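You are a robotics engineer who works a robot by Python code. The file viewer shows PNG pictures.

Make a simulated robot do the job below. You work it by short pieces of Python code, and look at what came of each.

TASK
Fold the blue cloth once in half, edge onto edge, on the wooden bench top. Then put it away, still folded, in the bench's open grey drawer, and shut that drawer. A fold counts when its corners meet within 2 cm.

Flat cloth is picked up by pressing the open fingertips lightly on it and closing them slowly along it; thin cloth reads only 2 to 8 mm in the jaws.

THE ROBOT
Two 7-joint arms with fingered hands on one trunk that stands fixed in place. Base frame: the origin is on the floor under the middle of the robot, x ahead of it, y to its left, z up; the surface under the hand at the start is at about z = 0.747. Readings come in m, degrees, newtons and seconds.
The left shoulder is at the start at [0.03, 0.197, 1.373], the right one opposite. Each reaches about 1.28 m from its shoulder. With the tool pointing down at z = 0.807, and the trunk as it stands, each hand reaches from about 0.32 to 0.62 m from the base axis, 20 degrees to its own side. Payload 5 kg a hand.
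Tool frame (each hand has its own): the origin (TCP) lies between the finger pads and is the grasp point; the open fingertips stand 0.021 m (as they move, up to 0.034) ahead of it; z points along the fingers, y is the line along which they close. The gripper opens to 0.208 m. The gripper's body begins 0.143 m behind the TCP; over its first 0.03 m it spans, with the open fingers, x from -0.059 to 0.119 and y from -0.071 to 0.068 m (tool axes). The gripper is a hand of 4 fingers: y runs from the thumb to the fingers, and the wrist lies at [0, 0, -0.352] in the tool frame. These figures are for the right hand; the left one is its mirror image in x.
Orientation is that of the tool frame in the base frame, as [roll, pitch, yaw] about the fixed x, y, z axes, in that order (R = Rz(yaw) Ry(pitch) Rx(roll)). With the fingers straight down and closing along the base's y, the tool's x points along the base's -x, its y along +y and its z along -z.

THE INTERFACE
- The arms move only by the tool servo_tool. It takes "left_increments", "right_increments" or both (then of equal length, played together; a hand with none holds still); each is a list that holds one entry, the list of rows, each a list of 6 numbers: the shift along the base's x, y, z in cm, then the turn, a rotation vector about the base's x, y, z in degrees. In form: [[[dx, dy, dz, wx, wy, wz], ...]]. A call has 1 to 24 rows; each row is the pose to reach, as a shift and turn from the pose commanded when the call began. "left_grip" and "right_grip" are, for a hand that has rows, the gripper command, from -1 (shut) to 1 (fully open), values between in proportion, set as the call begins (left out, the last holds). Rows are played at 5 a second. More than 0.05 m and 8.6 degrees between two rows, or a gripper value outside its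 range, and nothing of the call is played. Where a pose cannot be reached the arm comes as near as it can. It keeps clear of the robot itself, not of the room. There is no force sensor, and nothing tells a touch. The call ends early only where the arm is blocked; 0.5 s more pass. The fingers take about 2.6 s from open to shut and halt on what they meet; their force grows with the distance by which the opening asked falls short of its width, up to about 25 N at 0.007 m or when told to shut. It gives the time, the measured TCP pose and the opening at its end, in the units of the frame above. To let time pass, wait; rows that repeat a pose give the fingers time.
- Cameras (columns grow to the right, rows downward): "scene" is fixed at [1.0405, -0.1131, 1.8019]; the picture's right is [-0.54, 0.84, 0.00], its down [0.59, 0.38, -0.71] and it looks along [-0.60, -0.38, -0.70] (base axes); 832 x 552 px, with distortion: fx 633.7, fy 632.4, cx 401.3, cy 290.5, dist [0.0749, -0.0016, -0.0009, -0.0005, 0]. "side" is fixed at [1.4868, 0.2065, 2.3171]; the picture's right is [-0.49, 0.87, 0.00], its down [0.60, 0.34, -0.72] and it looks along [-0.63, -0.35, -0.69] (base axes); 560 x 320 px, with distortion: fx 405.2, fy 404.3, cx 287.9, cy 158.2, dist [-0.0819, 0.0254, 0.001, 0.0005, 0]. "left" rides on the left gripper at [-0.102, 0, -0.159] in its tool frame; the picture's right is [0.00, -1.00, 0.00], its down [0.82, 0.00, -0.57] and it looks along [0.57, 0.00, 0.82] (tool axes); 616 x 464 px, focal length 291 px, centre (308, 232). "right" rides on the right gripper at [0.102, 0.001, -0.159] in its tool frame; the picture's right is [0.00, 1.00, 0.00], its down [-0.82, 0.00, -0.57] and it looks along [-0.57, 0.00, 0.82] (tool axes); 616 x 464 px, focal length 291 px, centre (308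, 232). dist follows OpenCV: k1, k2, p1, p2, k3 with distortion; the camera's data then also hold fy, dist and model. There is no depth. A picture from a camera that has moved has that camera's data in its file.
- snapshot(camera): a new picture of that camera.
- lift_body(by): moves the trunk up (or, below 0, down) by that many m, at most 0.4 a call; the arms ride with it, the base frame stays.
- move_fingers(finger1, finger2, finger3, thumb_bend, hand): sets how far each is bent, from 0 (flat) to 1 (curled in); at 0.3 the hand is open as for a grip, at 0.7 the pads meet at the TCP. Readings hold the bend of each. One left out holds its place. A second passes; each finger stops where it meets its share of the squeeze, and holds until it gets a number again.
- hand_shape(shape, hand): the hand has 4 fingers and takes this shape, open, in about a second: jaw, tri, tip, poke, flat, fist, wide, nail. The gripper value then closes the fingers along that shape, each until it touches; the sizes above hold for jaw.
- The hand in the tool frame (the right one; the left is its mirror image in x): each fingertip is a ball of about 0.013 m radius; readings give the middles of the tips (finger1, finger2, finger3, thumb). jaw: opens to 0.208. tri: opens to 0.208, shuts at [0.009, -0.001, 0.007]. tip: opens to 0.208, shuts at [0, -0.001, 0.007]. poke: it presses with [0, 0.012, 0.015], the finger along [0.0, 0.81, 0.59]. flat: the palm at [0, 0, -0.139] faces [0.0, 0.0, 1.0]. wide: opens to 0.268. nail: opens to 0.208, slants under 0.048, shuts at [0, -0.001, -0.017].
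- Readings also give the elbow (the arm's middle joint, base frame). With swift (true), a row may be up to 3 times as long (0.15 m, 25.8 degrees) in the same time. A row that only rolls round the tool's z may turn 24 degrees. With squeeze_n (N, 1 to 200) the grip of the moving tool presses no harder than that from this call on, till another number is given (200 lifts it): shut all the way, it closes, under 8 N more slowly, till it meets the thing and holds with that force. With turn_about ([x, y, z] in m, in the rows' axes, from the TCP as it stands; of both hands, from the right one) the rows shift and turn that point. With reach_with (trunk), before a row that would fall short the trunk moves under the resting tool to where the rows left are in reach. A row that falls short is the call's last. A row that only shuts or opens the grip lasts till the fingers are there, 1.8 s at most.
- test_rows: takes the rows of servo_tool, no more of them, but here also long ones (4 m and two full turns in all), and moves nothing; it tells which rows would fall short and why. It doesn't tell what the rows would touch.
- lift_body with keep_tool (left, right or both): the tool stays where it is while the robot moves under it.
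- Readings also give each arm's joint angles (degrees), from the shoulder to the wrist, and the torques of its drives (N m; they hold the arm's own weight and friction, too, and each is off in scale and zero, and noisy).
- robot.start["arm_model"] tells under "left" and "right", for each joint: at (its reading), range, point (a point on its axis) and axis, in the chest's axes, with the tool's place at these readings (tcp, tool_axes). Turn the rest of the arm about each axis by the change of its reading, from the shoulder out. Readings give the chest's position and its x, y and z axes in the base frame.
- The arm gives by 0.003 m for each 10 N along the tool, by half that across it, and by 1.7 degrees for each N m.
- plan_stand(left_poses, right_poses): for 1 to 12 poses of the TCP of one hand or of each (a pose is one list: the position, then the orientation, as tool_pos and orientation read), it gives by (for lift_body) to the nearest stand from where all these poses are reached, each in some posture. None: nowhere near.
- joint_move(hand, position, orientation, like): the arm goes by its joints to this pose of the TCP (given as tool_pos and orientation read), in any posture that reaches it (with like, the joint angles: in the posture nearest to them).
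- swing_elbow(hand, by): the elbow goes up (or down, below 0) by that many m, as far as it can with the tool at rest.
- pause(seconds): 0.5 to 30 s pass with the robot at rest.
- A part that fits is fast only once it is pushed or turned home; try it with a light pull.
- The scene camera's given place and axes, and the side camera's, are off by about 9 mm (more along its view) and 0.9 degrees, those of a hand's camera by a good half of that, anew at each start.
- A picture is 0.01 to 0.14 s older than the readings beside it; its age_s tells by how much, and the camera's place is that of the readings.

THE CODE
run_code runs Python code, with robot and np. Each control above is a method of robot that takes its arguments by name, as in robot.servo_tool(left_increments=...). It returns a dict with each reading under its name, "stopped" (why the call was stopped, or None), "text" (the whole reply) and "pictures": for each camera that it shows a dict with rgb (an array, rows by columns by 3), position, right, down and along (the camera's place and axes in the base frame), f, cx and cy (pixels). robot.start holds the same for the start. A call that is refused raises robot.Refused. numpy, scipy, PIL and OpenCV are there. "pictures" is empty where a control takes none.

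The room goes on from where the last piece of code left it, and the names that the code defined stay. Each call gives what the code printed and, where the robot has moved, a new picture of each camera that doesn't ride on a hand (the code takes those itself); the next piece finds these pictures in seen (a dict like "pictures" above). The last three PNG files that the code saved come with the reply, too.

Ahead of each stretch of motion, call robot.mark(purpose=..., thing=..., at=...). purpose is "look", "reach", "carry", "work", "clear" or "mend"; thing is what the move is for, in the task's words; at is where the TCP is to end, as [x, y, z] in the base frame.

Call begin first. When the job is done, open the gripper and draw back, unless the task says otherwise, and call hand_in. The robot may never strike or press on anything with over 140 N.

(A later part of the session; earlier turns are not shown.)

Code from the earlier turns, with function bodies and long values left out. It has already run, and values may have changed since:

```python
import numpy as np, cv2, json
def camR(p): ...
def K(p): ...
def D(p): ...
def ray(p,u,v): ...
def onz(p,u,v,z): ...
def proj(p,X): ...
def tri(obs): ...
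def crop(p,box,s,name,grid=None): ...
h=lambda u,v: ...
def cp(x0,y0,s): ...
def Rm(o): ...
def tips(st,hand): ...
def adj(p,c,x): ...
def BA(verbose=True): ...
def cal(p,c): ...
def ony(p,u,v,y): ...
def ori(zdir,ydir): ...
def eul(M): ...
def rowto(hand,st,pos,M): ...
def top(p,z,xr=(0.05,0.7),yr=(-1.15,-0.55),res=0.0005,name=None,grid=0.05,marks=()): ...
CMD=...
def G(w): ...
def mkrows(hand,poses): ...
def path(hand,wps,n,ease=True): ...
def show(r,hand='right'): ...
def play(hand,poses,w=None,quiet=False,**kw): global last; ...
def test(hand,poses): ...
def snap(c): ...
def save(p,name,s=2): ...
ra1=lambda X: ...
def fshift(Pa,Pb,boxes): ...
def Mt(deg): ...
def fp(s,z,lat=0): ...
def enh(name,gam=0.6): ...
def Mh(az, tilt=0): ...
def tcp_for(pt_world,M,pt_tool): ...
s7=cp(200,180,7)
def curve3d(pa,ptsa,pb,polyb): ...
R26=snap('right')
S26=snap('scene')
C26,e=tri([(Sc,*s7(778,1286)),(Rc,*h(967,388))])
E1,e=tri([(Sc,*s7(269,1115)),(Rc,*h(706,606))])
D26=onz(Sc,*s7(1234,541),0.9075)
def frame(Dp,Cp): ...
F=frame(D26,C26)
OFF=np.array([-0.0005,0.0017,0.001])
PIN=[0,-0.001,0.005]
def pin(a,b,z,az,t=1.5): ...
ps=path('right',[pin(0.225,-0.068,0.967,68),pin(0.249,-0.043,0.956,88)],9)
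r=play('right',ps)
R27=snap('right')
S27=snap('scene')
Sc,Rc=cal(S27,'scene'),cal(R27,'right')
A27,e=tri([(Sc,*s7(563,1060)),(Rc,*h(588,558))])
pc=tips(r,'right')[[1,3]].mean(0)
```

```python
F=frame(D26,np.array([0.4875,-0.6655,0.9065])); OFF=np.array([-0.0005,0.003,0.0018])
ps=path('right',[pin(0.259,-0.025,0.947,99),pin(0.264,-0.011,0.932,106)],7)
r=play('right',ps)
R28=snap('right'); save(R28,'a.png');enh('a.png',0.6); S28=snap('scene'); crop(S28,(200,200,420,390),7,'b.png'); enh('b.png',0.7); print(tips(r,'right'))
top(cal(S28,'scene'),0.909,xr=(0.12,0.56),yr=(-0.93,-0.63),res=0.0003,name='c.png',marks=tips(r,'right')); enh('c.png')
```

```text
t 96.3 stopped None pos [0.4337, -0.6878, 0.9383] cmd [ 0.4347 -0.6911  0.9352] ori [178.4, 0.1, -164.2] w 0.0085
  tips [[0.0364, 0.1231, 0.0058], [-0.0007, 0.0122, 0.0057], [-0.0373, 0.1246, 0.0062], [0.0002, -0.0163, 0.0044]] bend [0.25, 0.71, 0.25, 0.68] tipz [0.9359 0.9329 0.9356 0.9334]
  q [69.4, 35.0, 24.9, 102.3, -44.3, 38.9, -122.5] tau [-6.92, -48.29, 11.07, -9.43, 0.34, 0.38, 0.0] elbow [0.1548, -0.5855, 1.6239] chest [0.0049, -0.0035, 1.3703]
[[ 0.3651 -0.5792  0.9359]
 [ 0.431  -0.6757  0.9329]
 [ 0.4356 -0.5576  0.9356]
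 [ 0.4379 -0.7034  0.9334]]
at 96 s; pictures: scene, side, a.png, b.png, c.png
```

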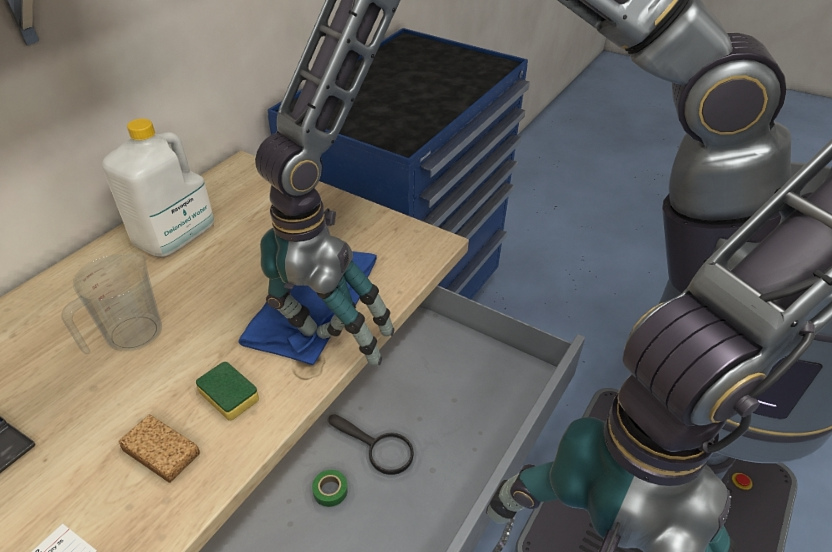

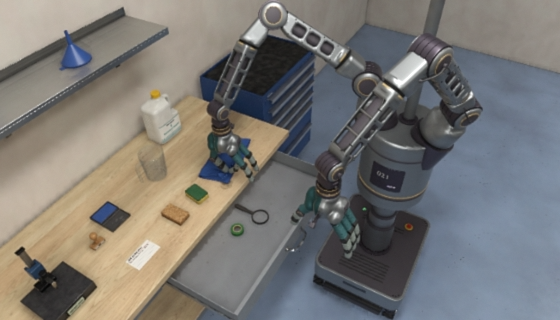

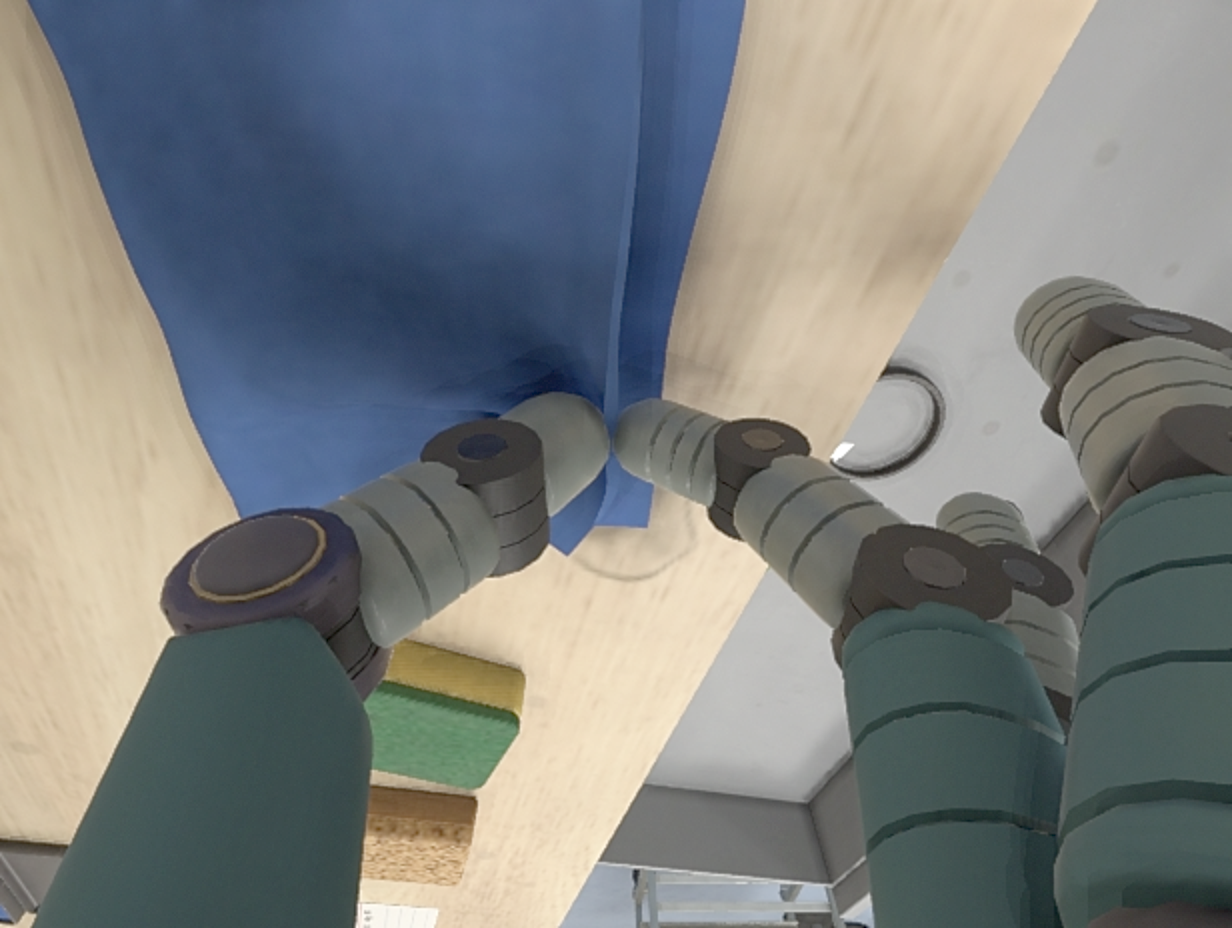

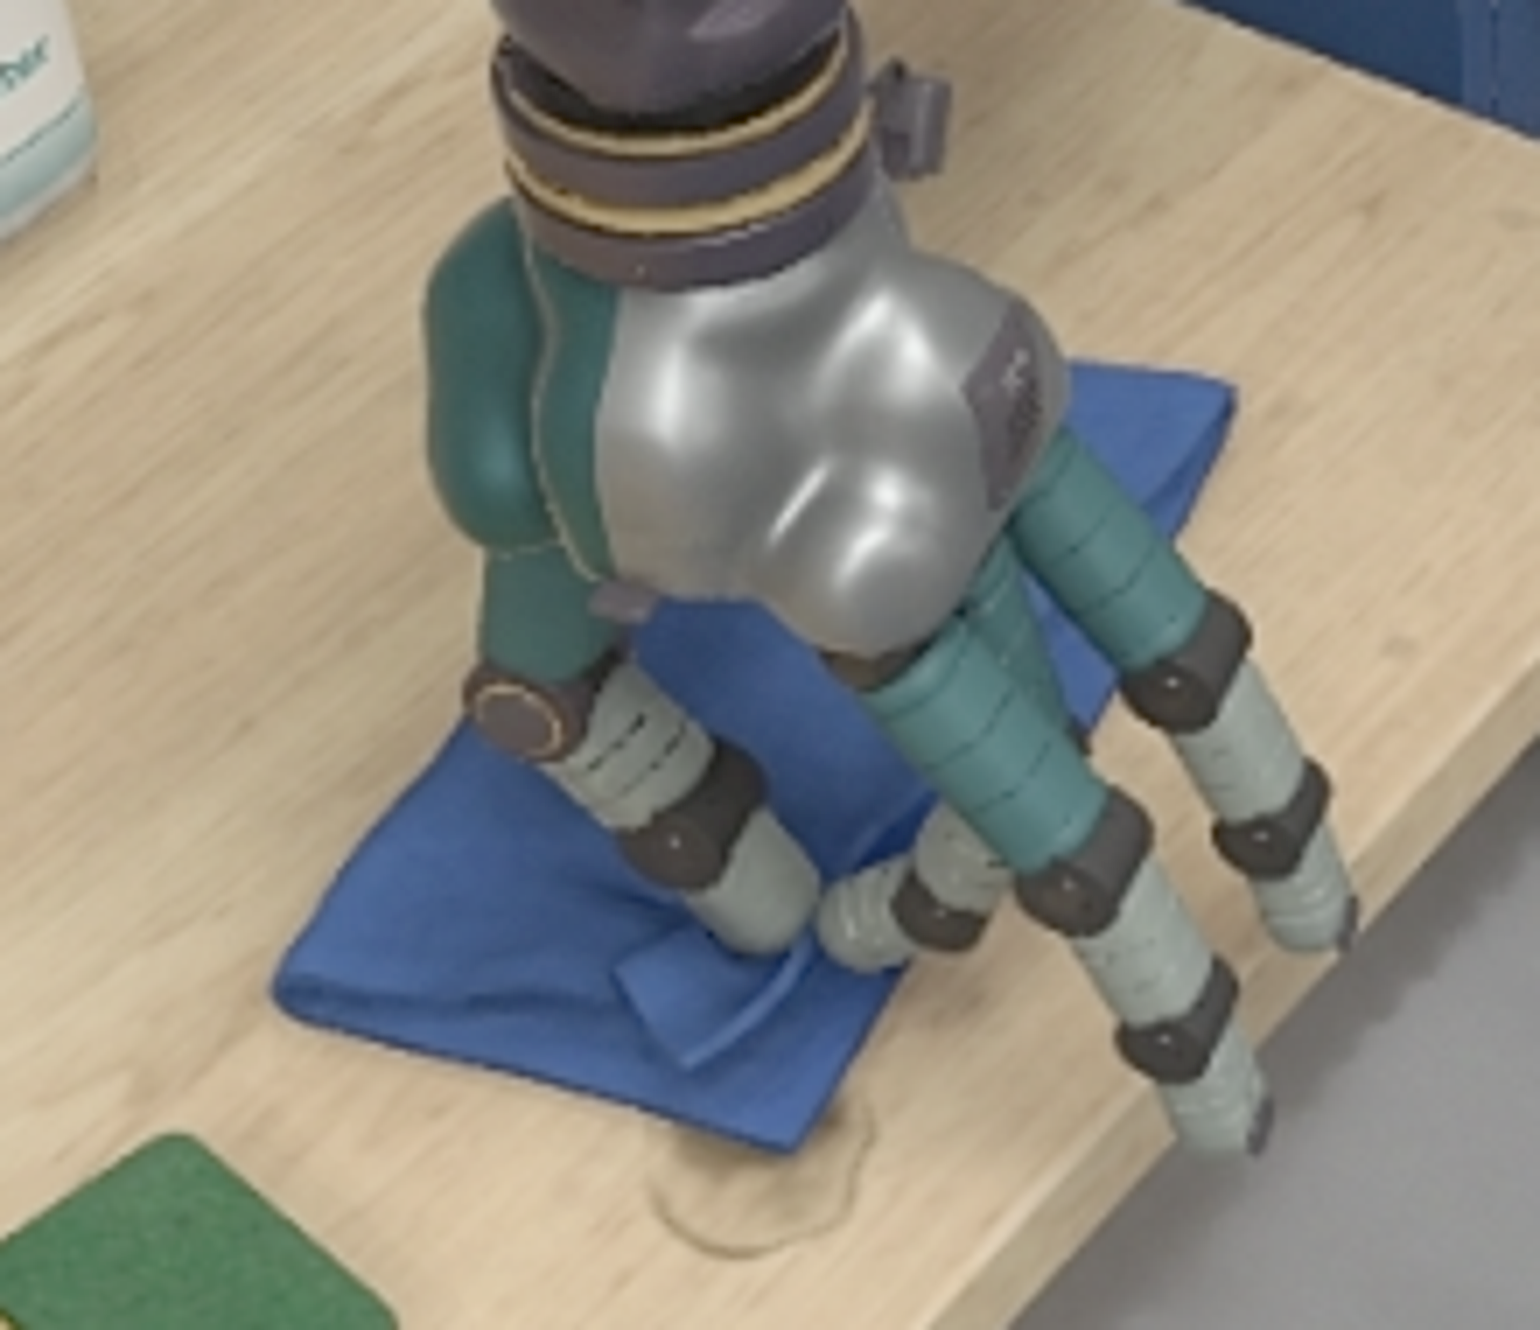

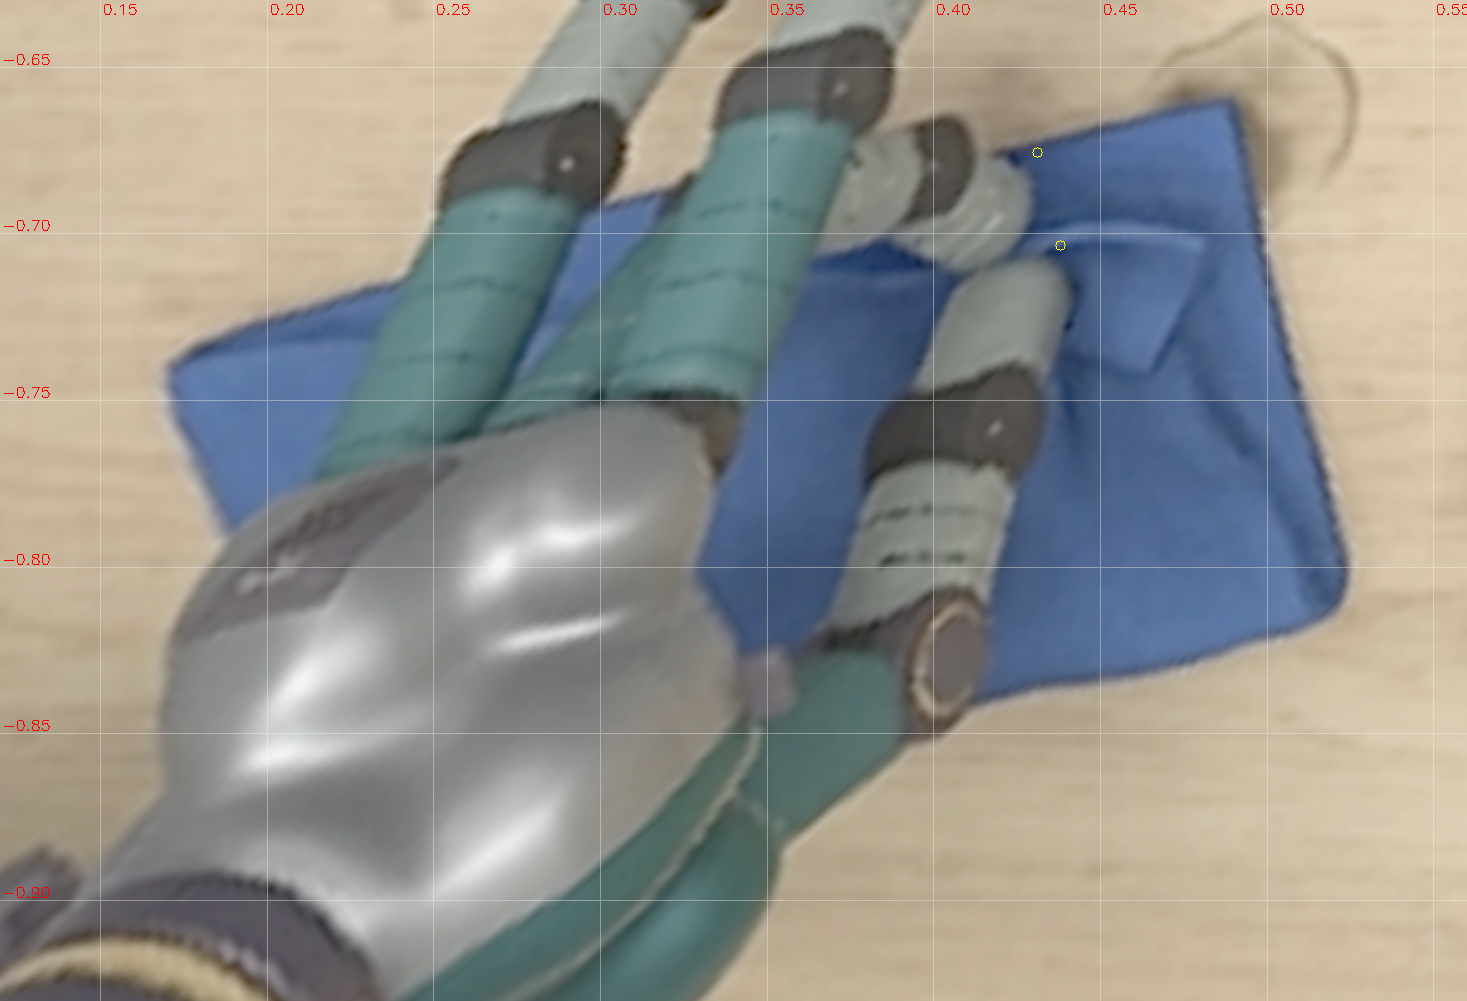

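```python
s7b=cp(200,200,7)
print('A',tri([(cal(S28,'scene'),*s7b(690,1068)),(cal(R28,'right'),*h(569,555))]),'C',tri([(cal(S28,'scene'),*s7b(795,1153)),(cal(R28,'right'),*h(647,527))]))
robot.mark(purpose='clear',thing='blue cloth',at=[0.36,-0.74,1.03])
p0,M0=CMD['right']; n=M0[:,1]*[1,1,0]
ps=[(p0+n*0.003,M0),(p0+n*0.009+[0,0,0.002],M0),(p0+n*0.014+[0,0,0.008],M0),(p0+n*0.015+[0,0,0.022],M0),(p0+n*0.012+[-0.005,0,0.045],M0)]
CM=CMD['right']; CMD['right']=list(ps[-1]); ps+=path('right',[([0.36,-0.73,1.045],Mh(100,1.5))],6); CMD['right']=CM
r=play('right',ps,w=0.06)
R29=snap('right'); save(R29,'a.png');enh('a.png',0.6); S29=snap('scene'); crop(S29,(200,200,420,390),7,'b.png'); enh('b.png',0.7)
top(cal(R29,'right'),0.909,xr=(0.2,0.56),yr=(-0.93,-0.63),res=0.0003,name='c.png'); enh('c.png')
```

```text
A (array([ 0.4914, -0.6906,  0.9257]), [0.0006, 0.0006]) C (array([ 0.4871, -0.6607,  0.9062]), [0.0002, 0.0002])
t 99.1 stopped None pos [0.3593, -0.728, 1.0467] cmd [ 0.36  -0.73   1.045] ori [178.4, 0.2, -170.1] w 0.06
  tips [[0.0373, 0.1633, -0.0202], [0.0005, 0.0434, 0.0084], [-0.0372, 0.1638, -0.02], [-0.0005, -0.0446, 0.0065]] bend [0.0, 0.59, 0.0, 0.58] tipz [1.0713 1.0395 1.0714 1.039 ]
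  q [80.1, 22.6, 29.4, 105.0, -32.0, 43.9, -132.8] tau [-6.11, -44.57, 9.86, -12.64, 0.27, 0.57, 0.01] elbow [0.0869, -0.5412, 1.7001] chest [0.0046, -0.0034, 1.3703]
at 99 s; pictures: scene, side, a.png, b.png, c.png
```

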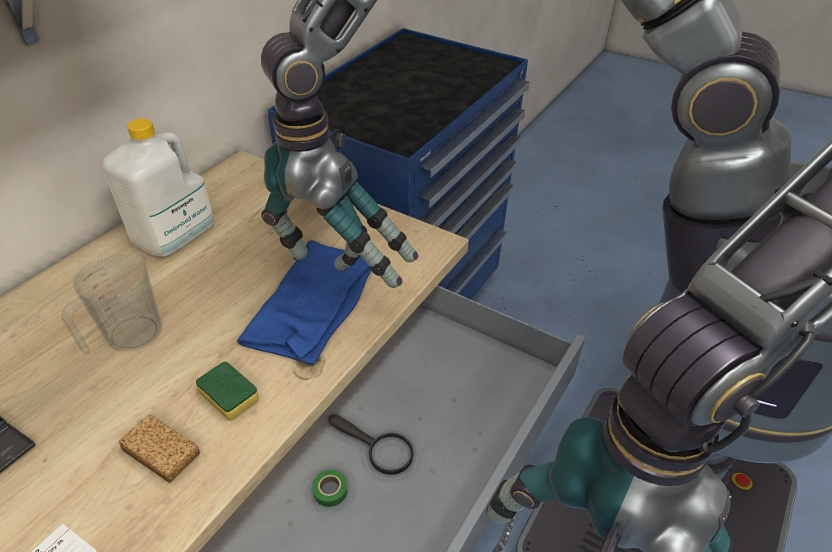

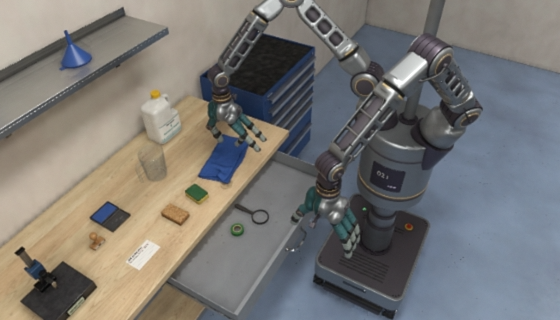

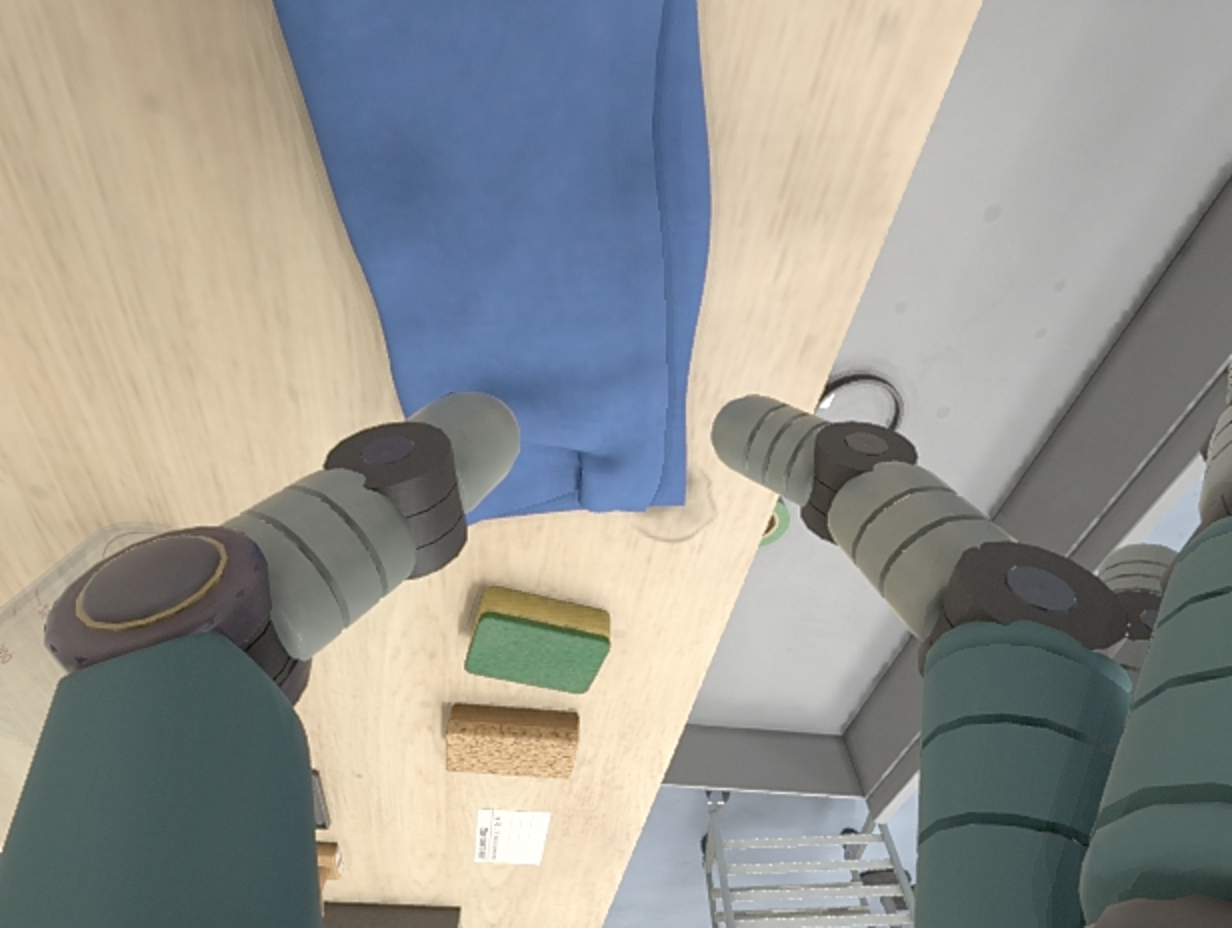

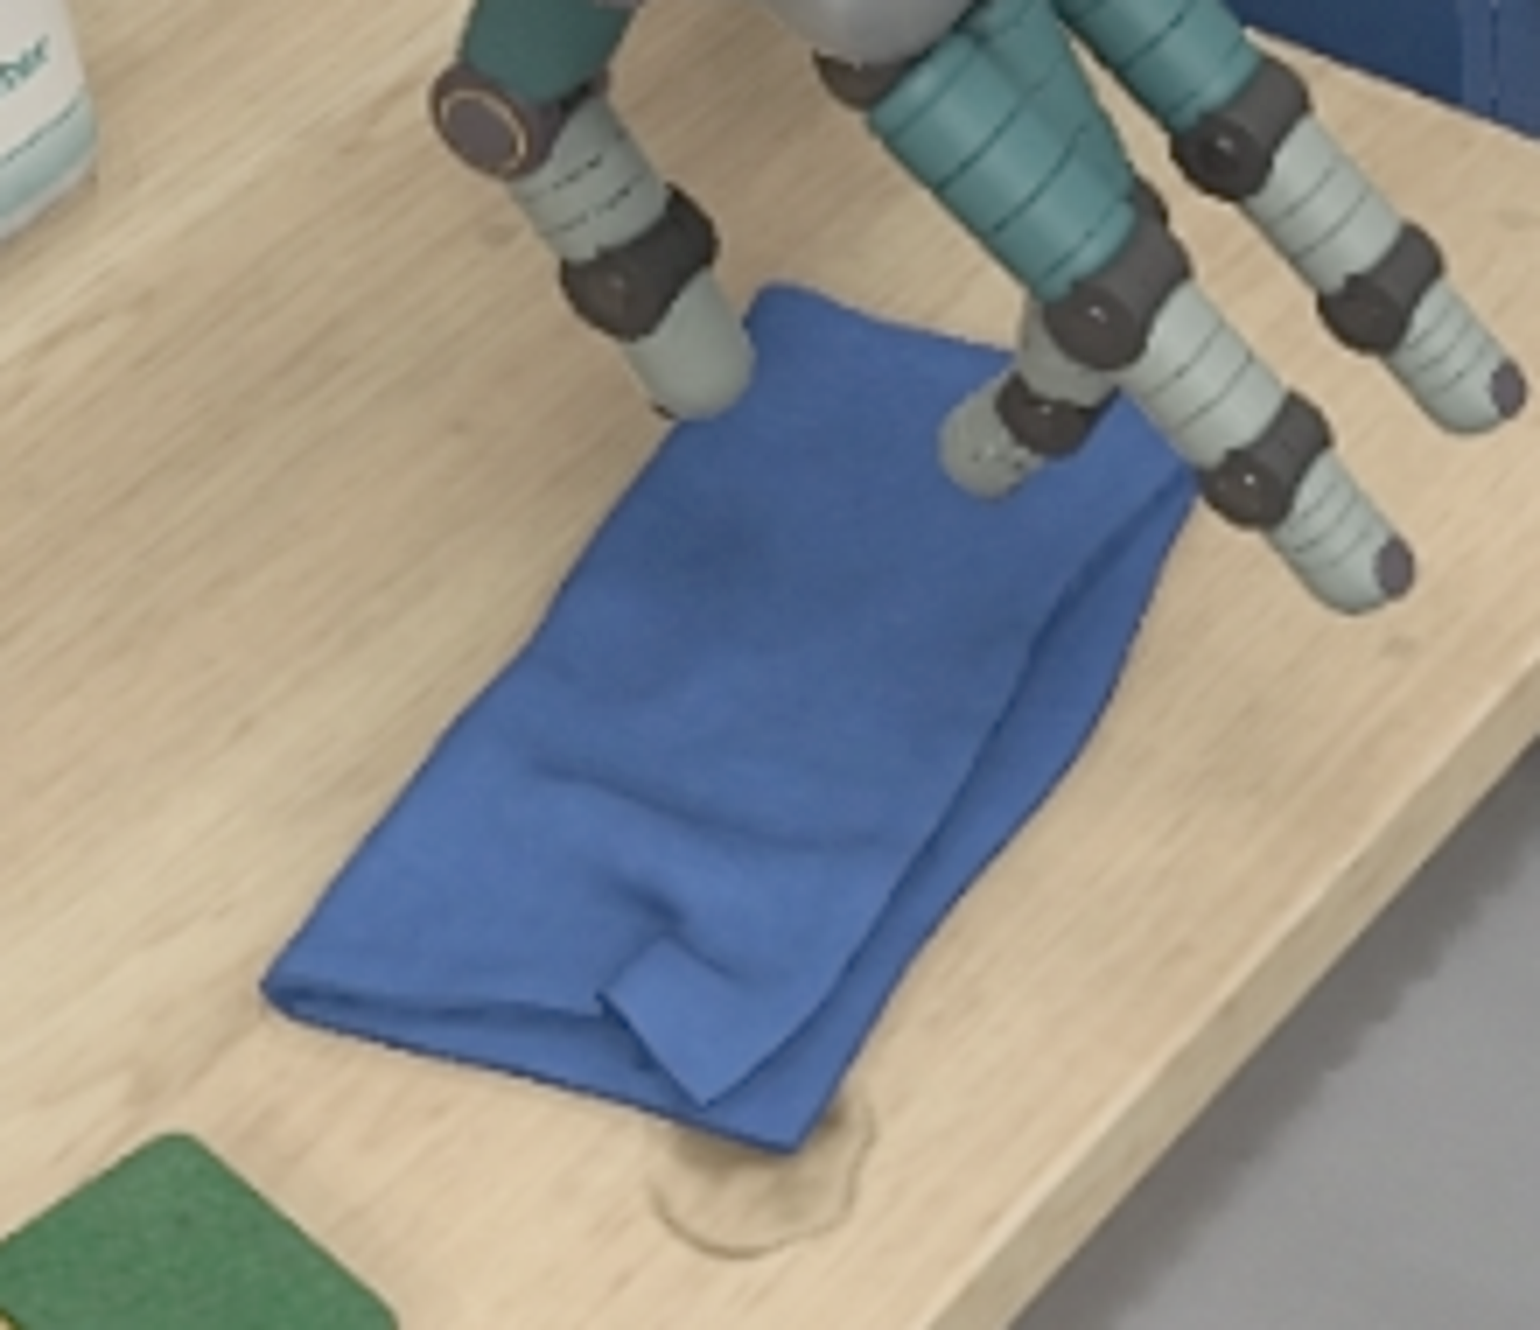

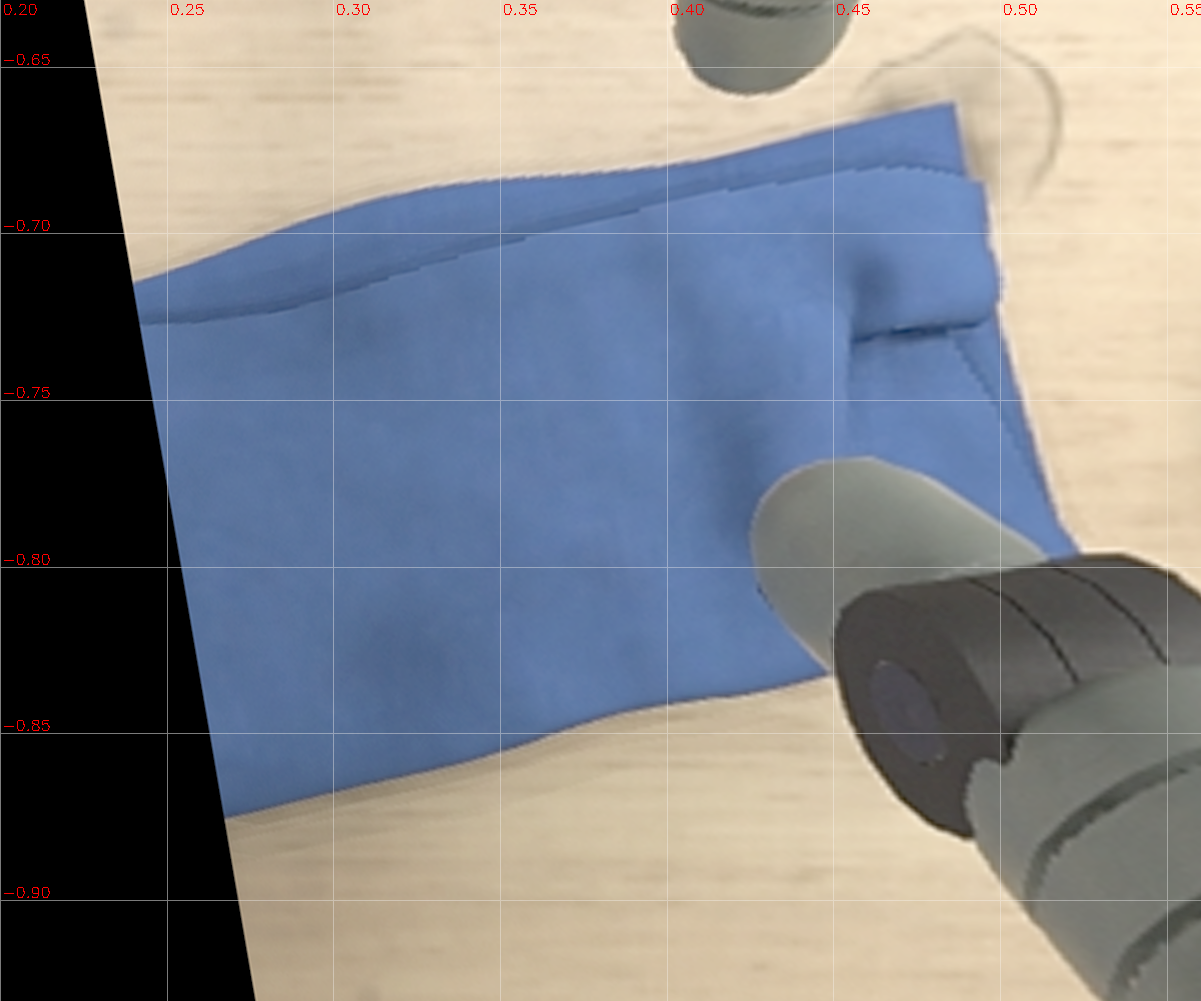

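```python
Sc,Rc=cal(S29,'scene'),cal(R29,'right')
A29,e=tri([(Sc,*s7b(705,1107)),(Rc,*h(645,512))]); print('A',A29,e)
C29,e=tri([(Sc,*s7b(796,1155)),(Rc,*h(686,505))]); print('C',C29,e,np.linalg.norm(A29-C29))
print('pleat outer',tri([(Sc,*s7b(597,993)),(Rc,*h(582,508))]),'inner',tri([(Sc,*s7b(668,938)),(Rc,*h(580,452))]))
E1=onz(Sc,*s7b(259,988),0.9145);print('E1',E1,np.linalg.norm((E1-C29)[:2]))
print(curve3d(Sc,[s7b(*p) for p in [(350,985),(450,1000),(540,1010)]],Rc,[h(*p) for p in [(470,522),(520,509),(578,490)]]))
crop(R29,(220,190,370,280),9,'a.png');enh('a.png',0.6); crop(S29,(230,305,340,375),13,'b.png'); enh('b.png',0.6)
crop(snap('side'),(190,125,270,190),15,'c.png'); enh('c.png',0.7)
```

```text
A [ 0.492  -0.6854  0.9137] [0.0005, 0.0005]
C [ 0.4878 -0.6592  0.9069] [0.0006, 0.0006] 0.02746231591925451
pleat outer (array([ 0.4845, -0.7263,  0.9265]), [0.0007, 0.0007]) inner (array([ 0.4518, -0.7318,  0.9153]), [0.0002, 0.0002])
E1 [ 0.5245 -0.8124  0.9145] 0.15755191413131378
[[ 0.5124 -0.7905  0.9175  0.1936]
 [ 0.5009 -0.766   0.9155  0.2105]
 [ 0.4898 -0.7445  0.914   0.059 ]]
at 99 s; pictures: a.png, b.png, c.png
```

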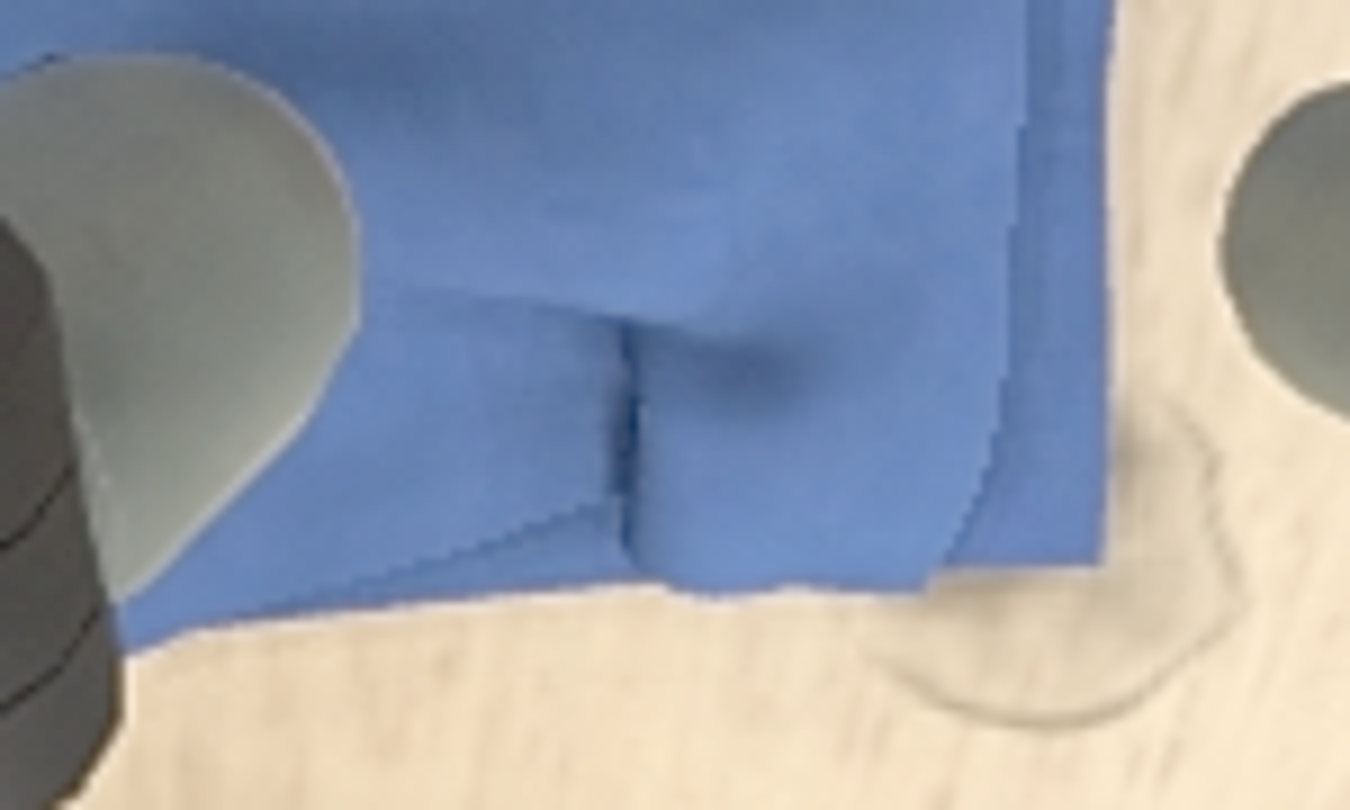

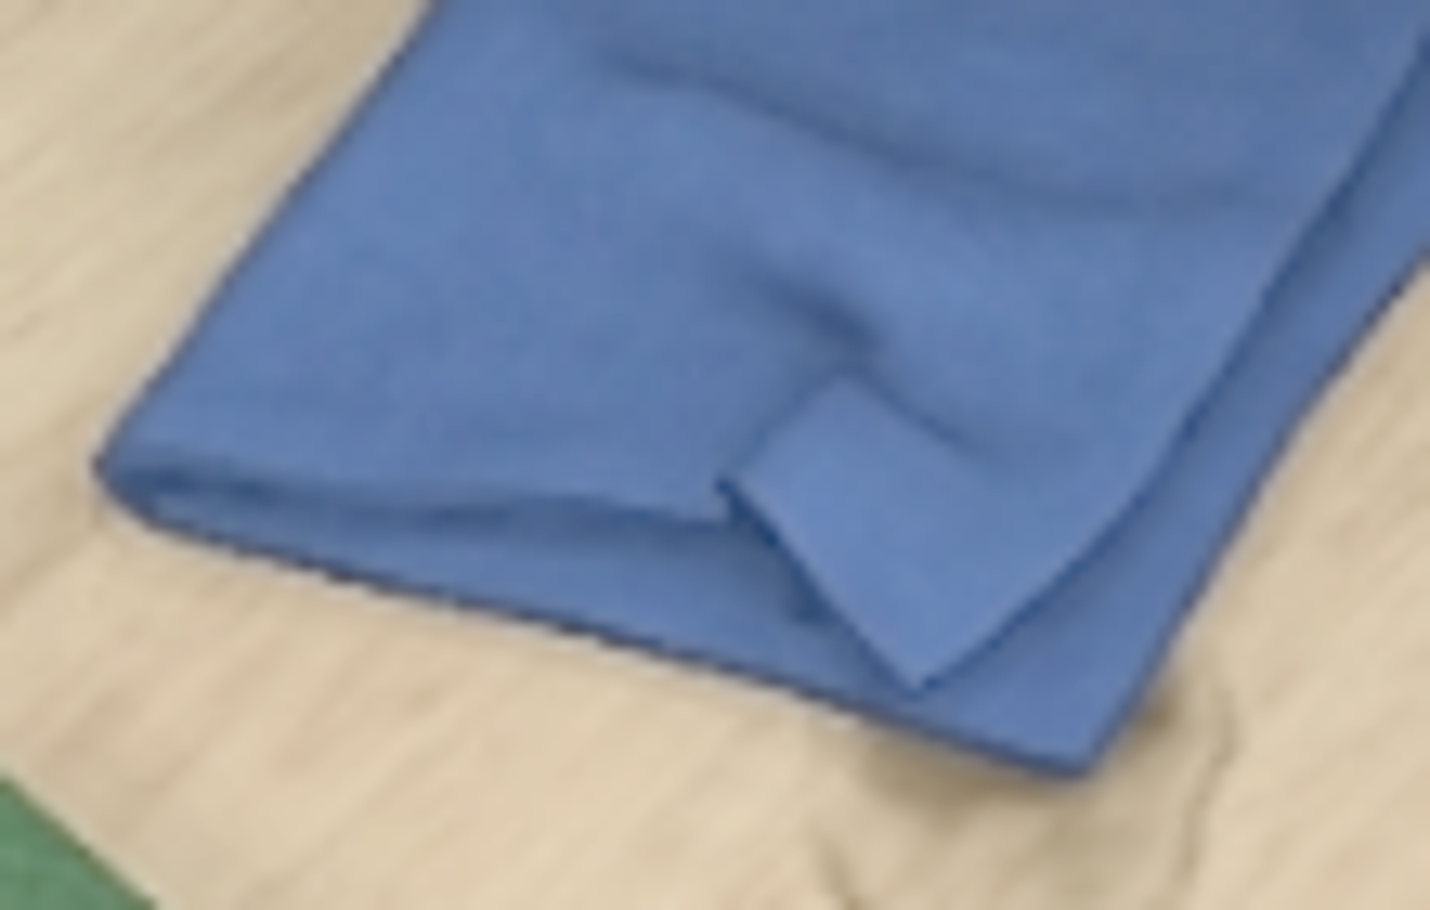

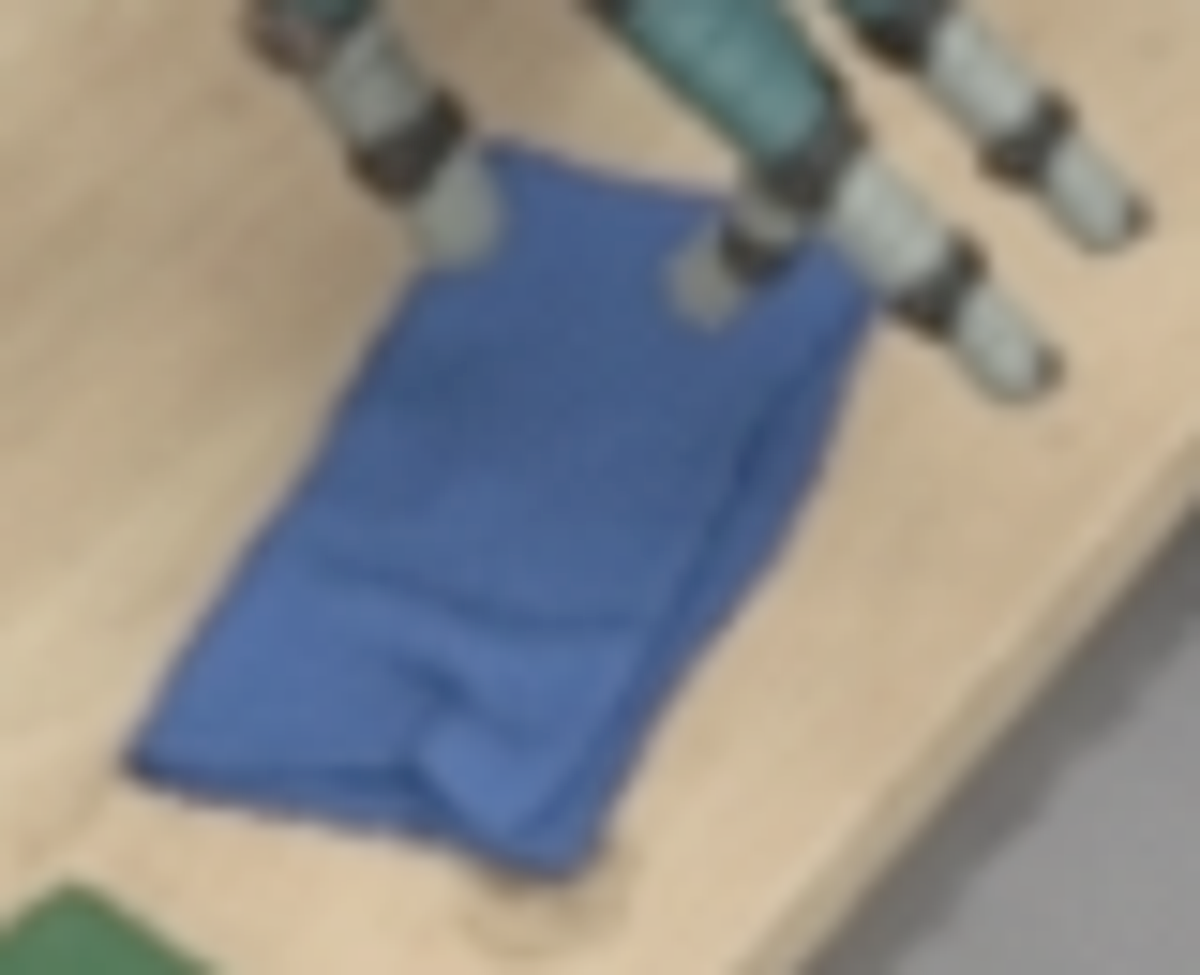

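```python
M=Mh(92,4); OFF=np.array([-0.0007,0.0025,0.0018]); TH=[0,-0.0446,0.0063]
dS=np.array([np.cos(np.radians(80)),np.sin(np.radians(80)),0])
th0=np.array([0.480,-0.752,0.9322]); p=tcp_for(th0,M,TH)-OFF
robot.mark(purpose='work',thing='blue cloth (smooth the corner)',at=list(map(float,p+dS*0.04)))
ps=path('right',[(p+[-0.03,-0.008,0.04],Mh(94,3.5)),(p+[-0.001,-0.002,0.006],M)],9)+[(p+dS*s,M) for s in (0.002,0.008,0.015,0.022,0.028,0.032)]
r=play('right',ps)
R30=snap('right'); crop(R30,(150,120,450,340),5,'a.png');enh('a.png',0.6); S30=snap('scene'); crop(S30,(230,290,360,390),11,'b.png'); enh('b.png',0.6); print(tips(r,'right'))
```

```text
t 102.5 stopped None pos [0.4849, -0.6779, 0.9401] cmd [ 0.4847 -0.679   0.9398] ori [176.0, 0.2, -178.0] w 0.06
  tips [[0.0373, 0.1633, -0.0202], [0.0005, 0.0434, 0.0084], [-0.0372, 0.1638, -0.02], [-0.0005, -0.0446, 0.0065]] bend [0.0, 0.59, 0.0, 0.58] tipz [0.9715 0.9347 0.9716 0.9305]
  q [64.8, 37.6, 23.7, 96.5, -38.9, 42.3, -111.2] tau [-8.91, -49.64, 12.45, -10.86, 0.55, 0.57, 0.03] elbow [0.1828, -0.5883, 1.6077] chest [0.0051, -0.0045, 1.3713]
[[ 0.4419 -0.5178  0.9715]
 [ 0.4829 -0.6341  0.9347]
 [ 0.5163 -0.5147  0.9716]
 [ 0.487  -0.7219  0.9305]]
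at 103 s; pictures: scene, side, a.png, b.png
```

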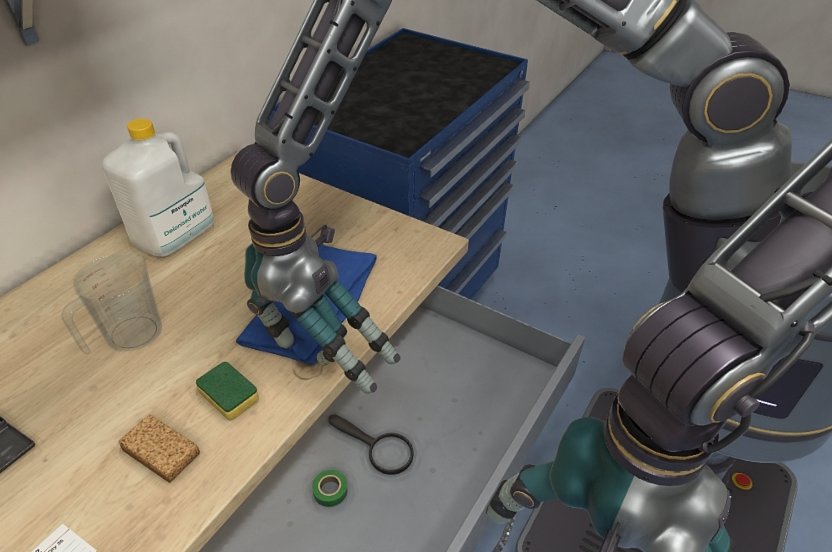

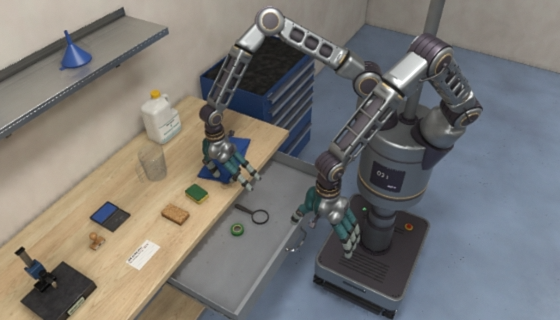

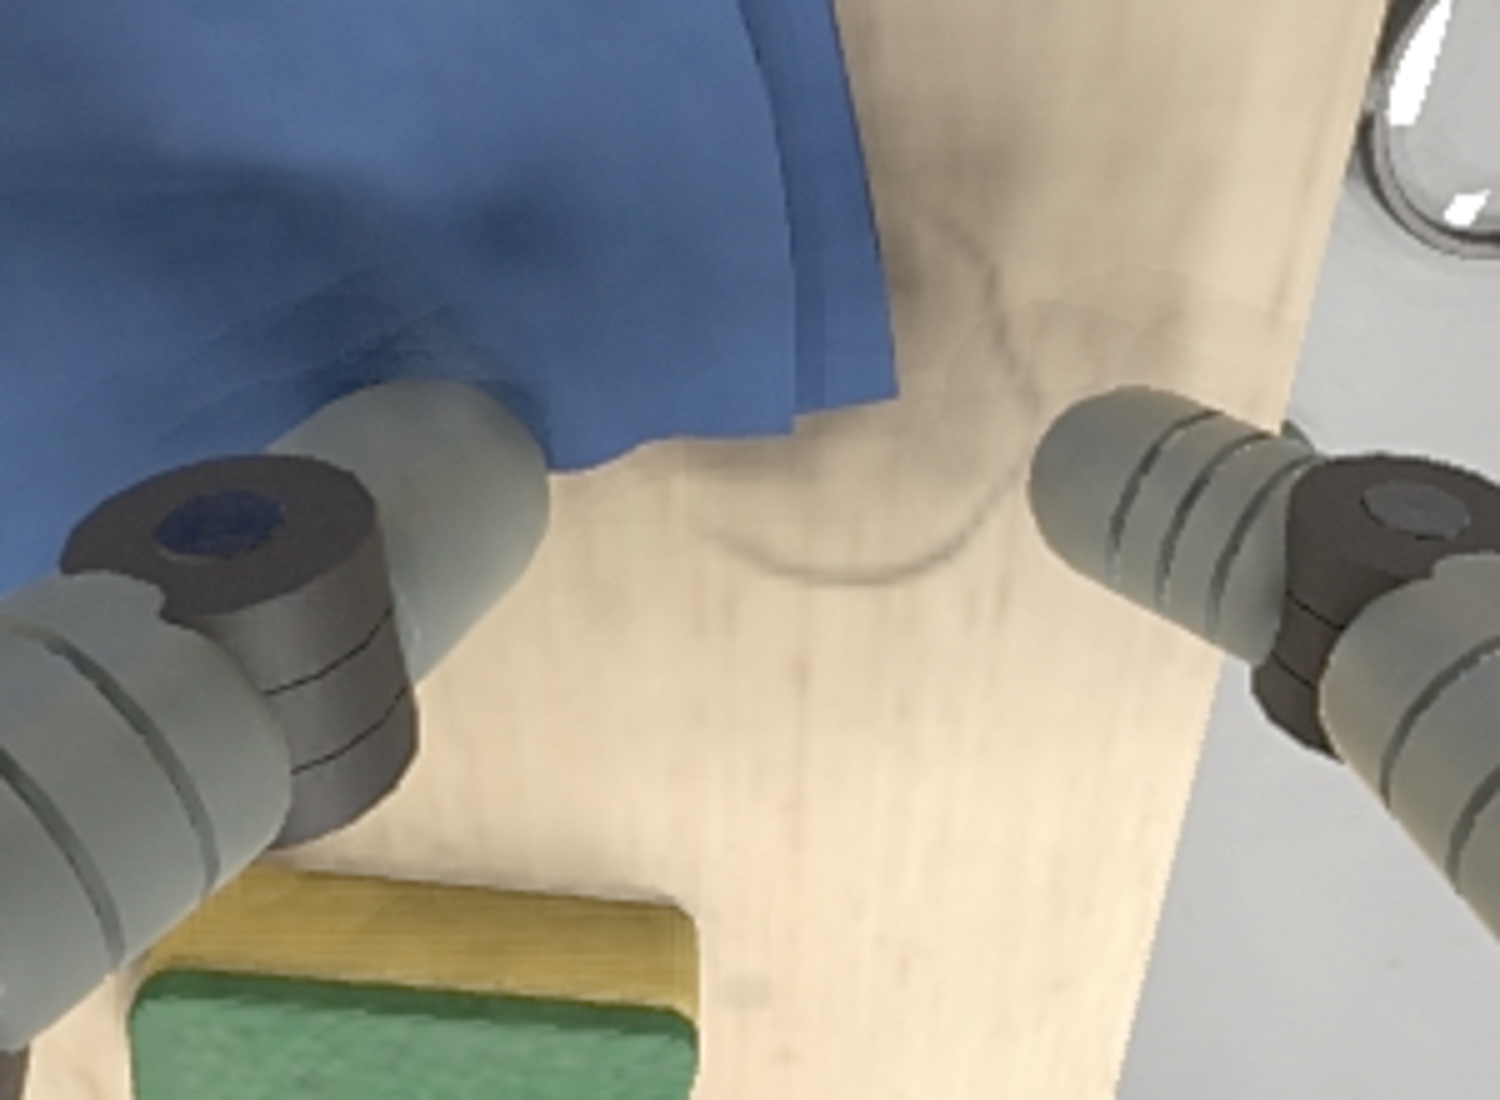

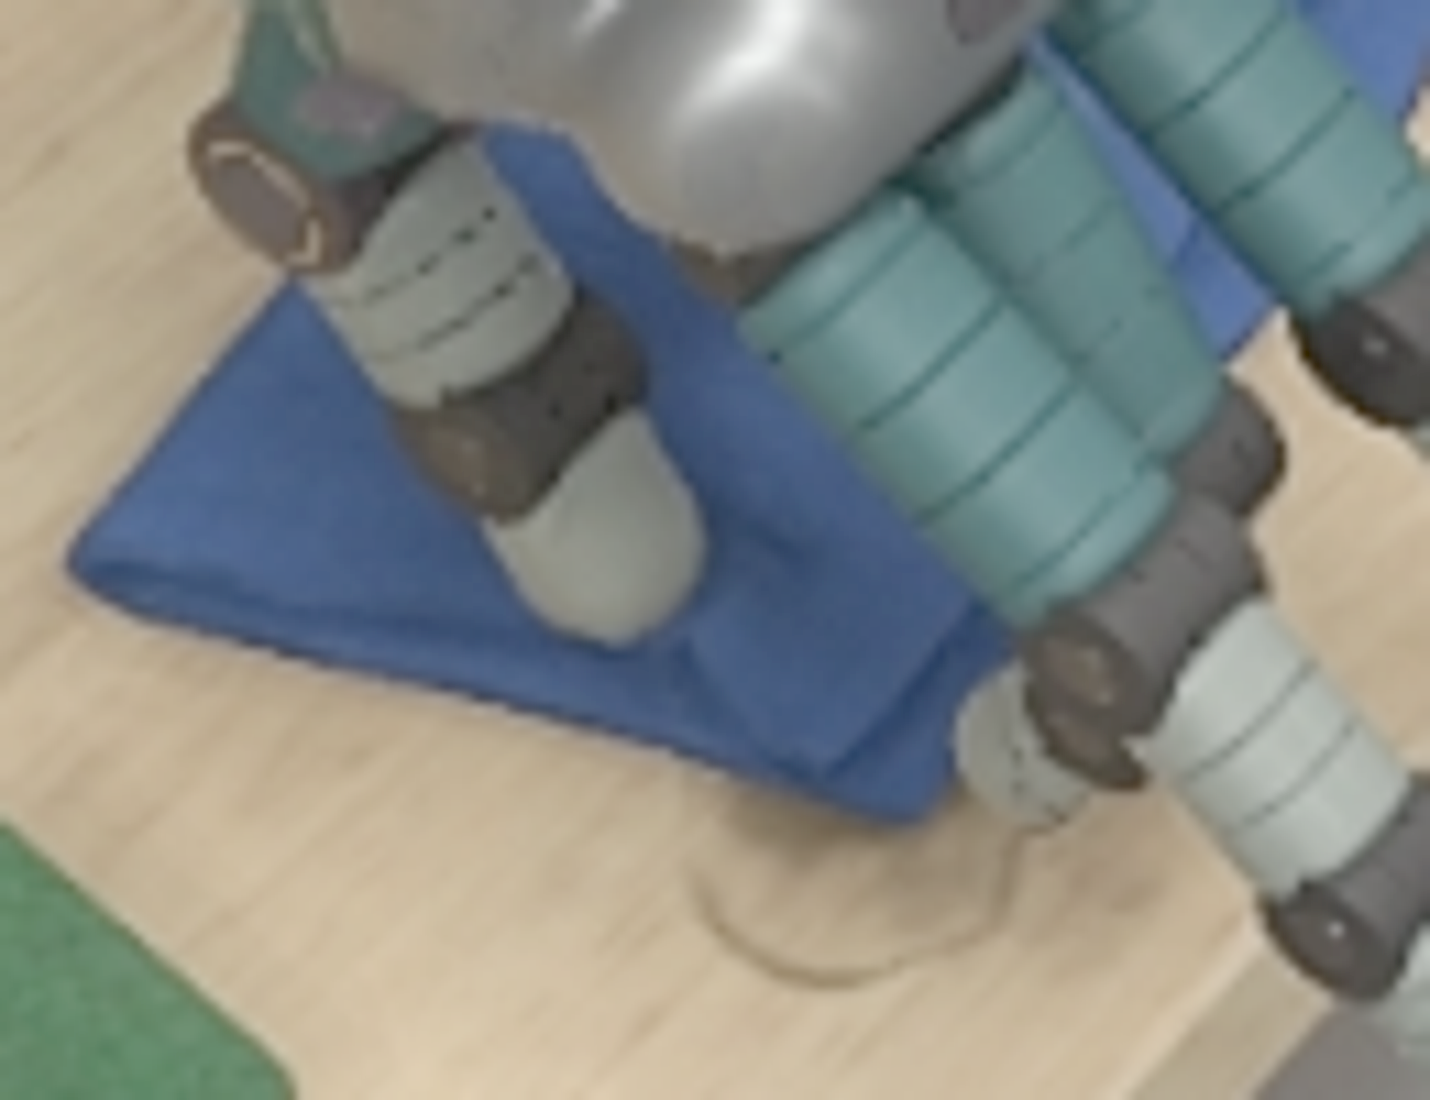

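```python
p0,M0=CMD['right']; dS=np.array([0,1.,0])
r=play('right',[(p0+dS*0.006,M0),(p0+dS*0.013,M0),(p0+dS*0.02,M0),(p0+dS*0.026,M0),(p0+dS*0.031+[0,0,0.003],M0),(p0+dS*0.033+[0,0,0.014],M0),(p0+dS*0.03+[-0.008,0,0.035],M0),(p0+dS*0.022+[-0.025,0,0.058],M0),(p0+dS*0.012+[-0.045,0,0.075],Mh(90,3))])
R31=snap('right'); save(R31,'a.png');enh('a.png',0.6); S31=snap('scene'); crop(S31,(200,200,420,390),7,'b.png'); enh('b.png',0.7)
```

```text
t 104.8 stopped None pos [0.4396, -0.6645, 1.0163] cmd [ 0.4397 -0.667   1.0148] ori [176.9, 0.3, 179.9] w 0.06
  tips [[0.0373, 0.1633, -0.0202], [0.0005, 0.0434, 0.0084], [-0.0372, 0.1638, -0.02], [-0.0005, -0.0446, 0.0065]] bend [0.0, 0.58, 0.0, 0.58] tipz [1.0451 1.0103 1.0453 1.0074]
  q [68.0, 27.0, 25.3, 104.8, -34.8, 42.5, -112.1] tau [-7.78, -46.41, 10.48, -11.7, 0.35, 0.36, 0.07] elbow [0.1385, -0.5478, 1.6784] chest [0.0046, -0.0035, 1.3708]
at 105 s; pictures: scene, side, a.png, b.png
```

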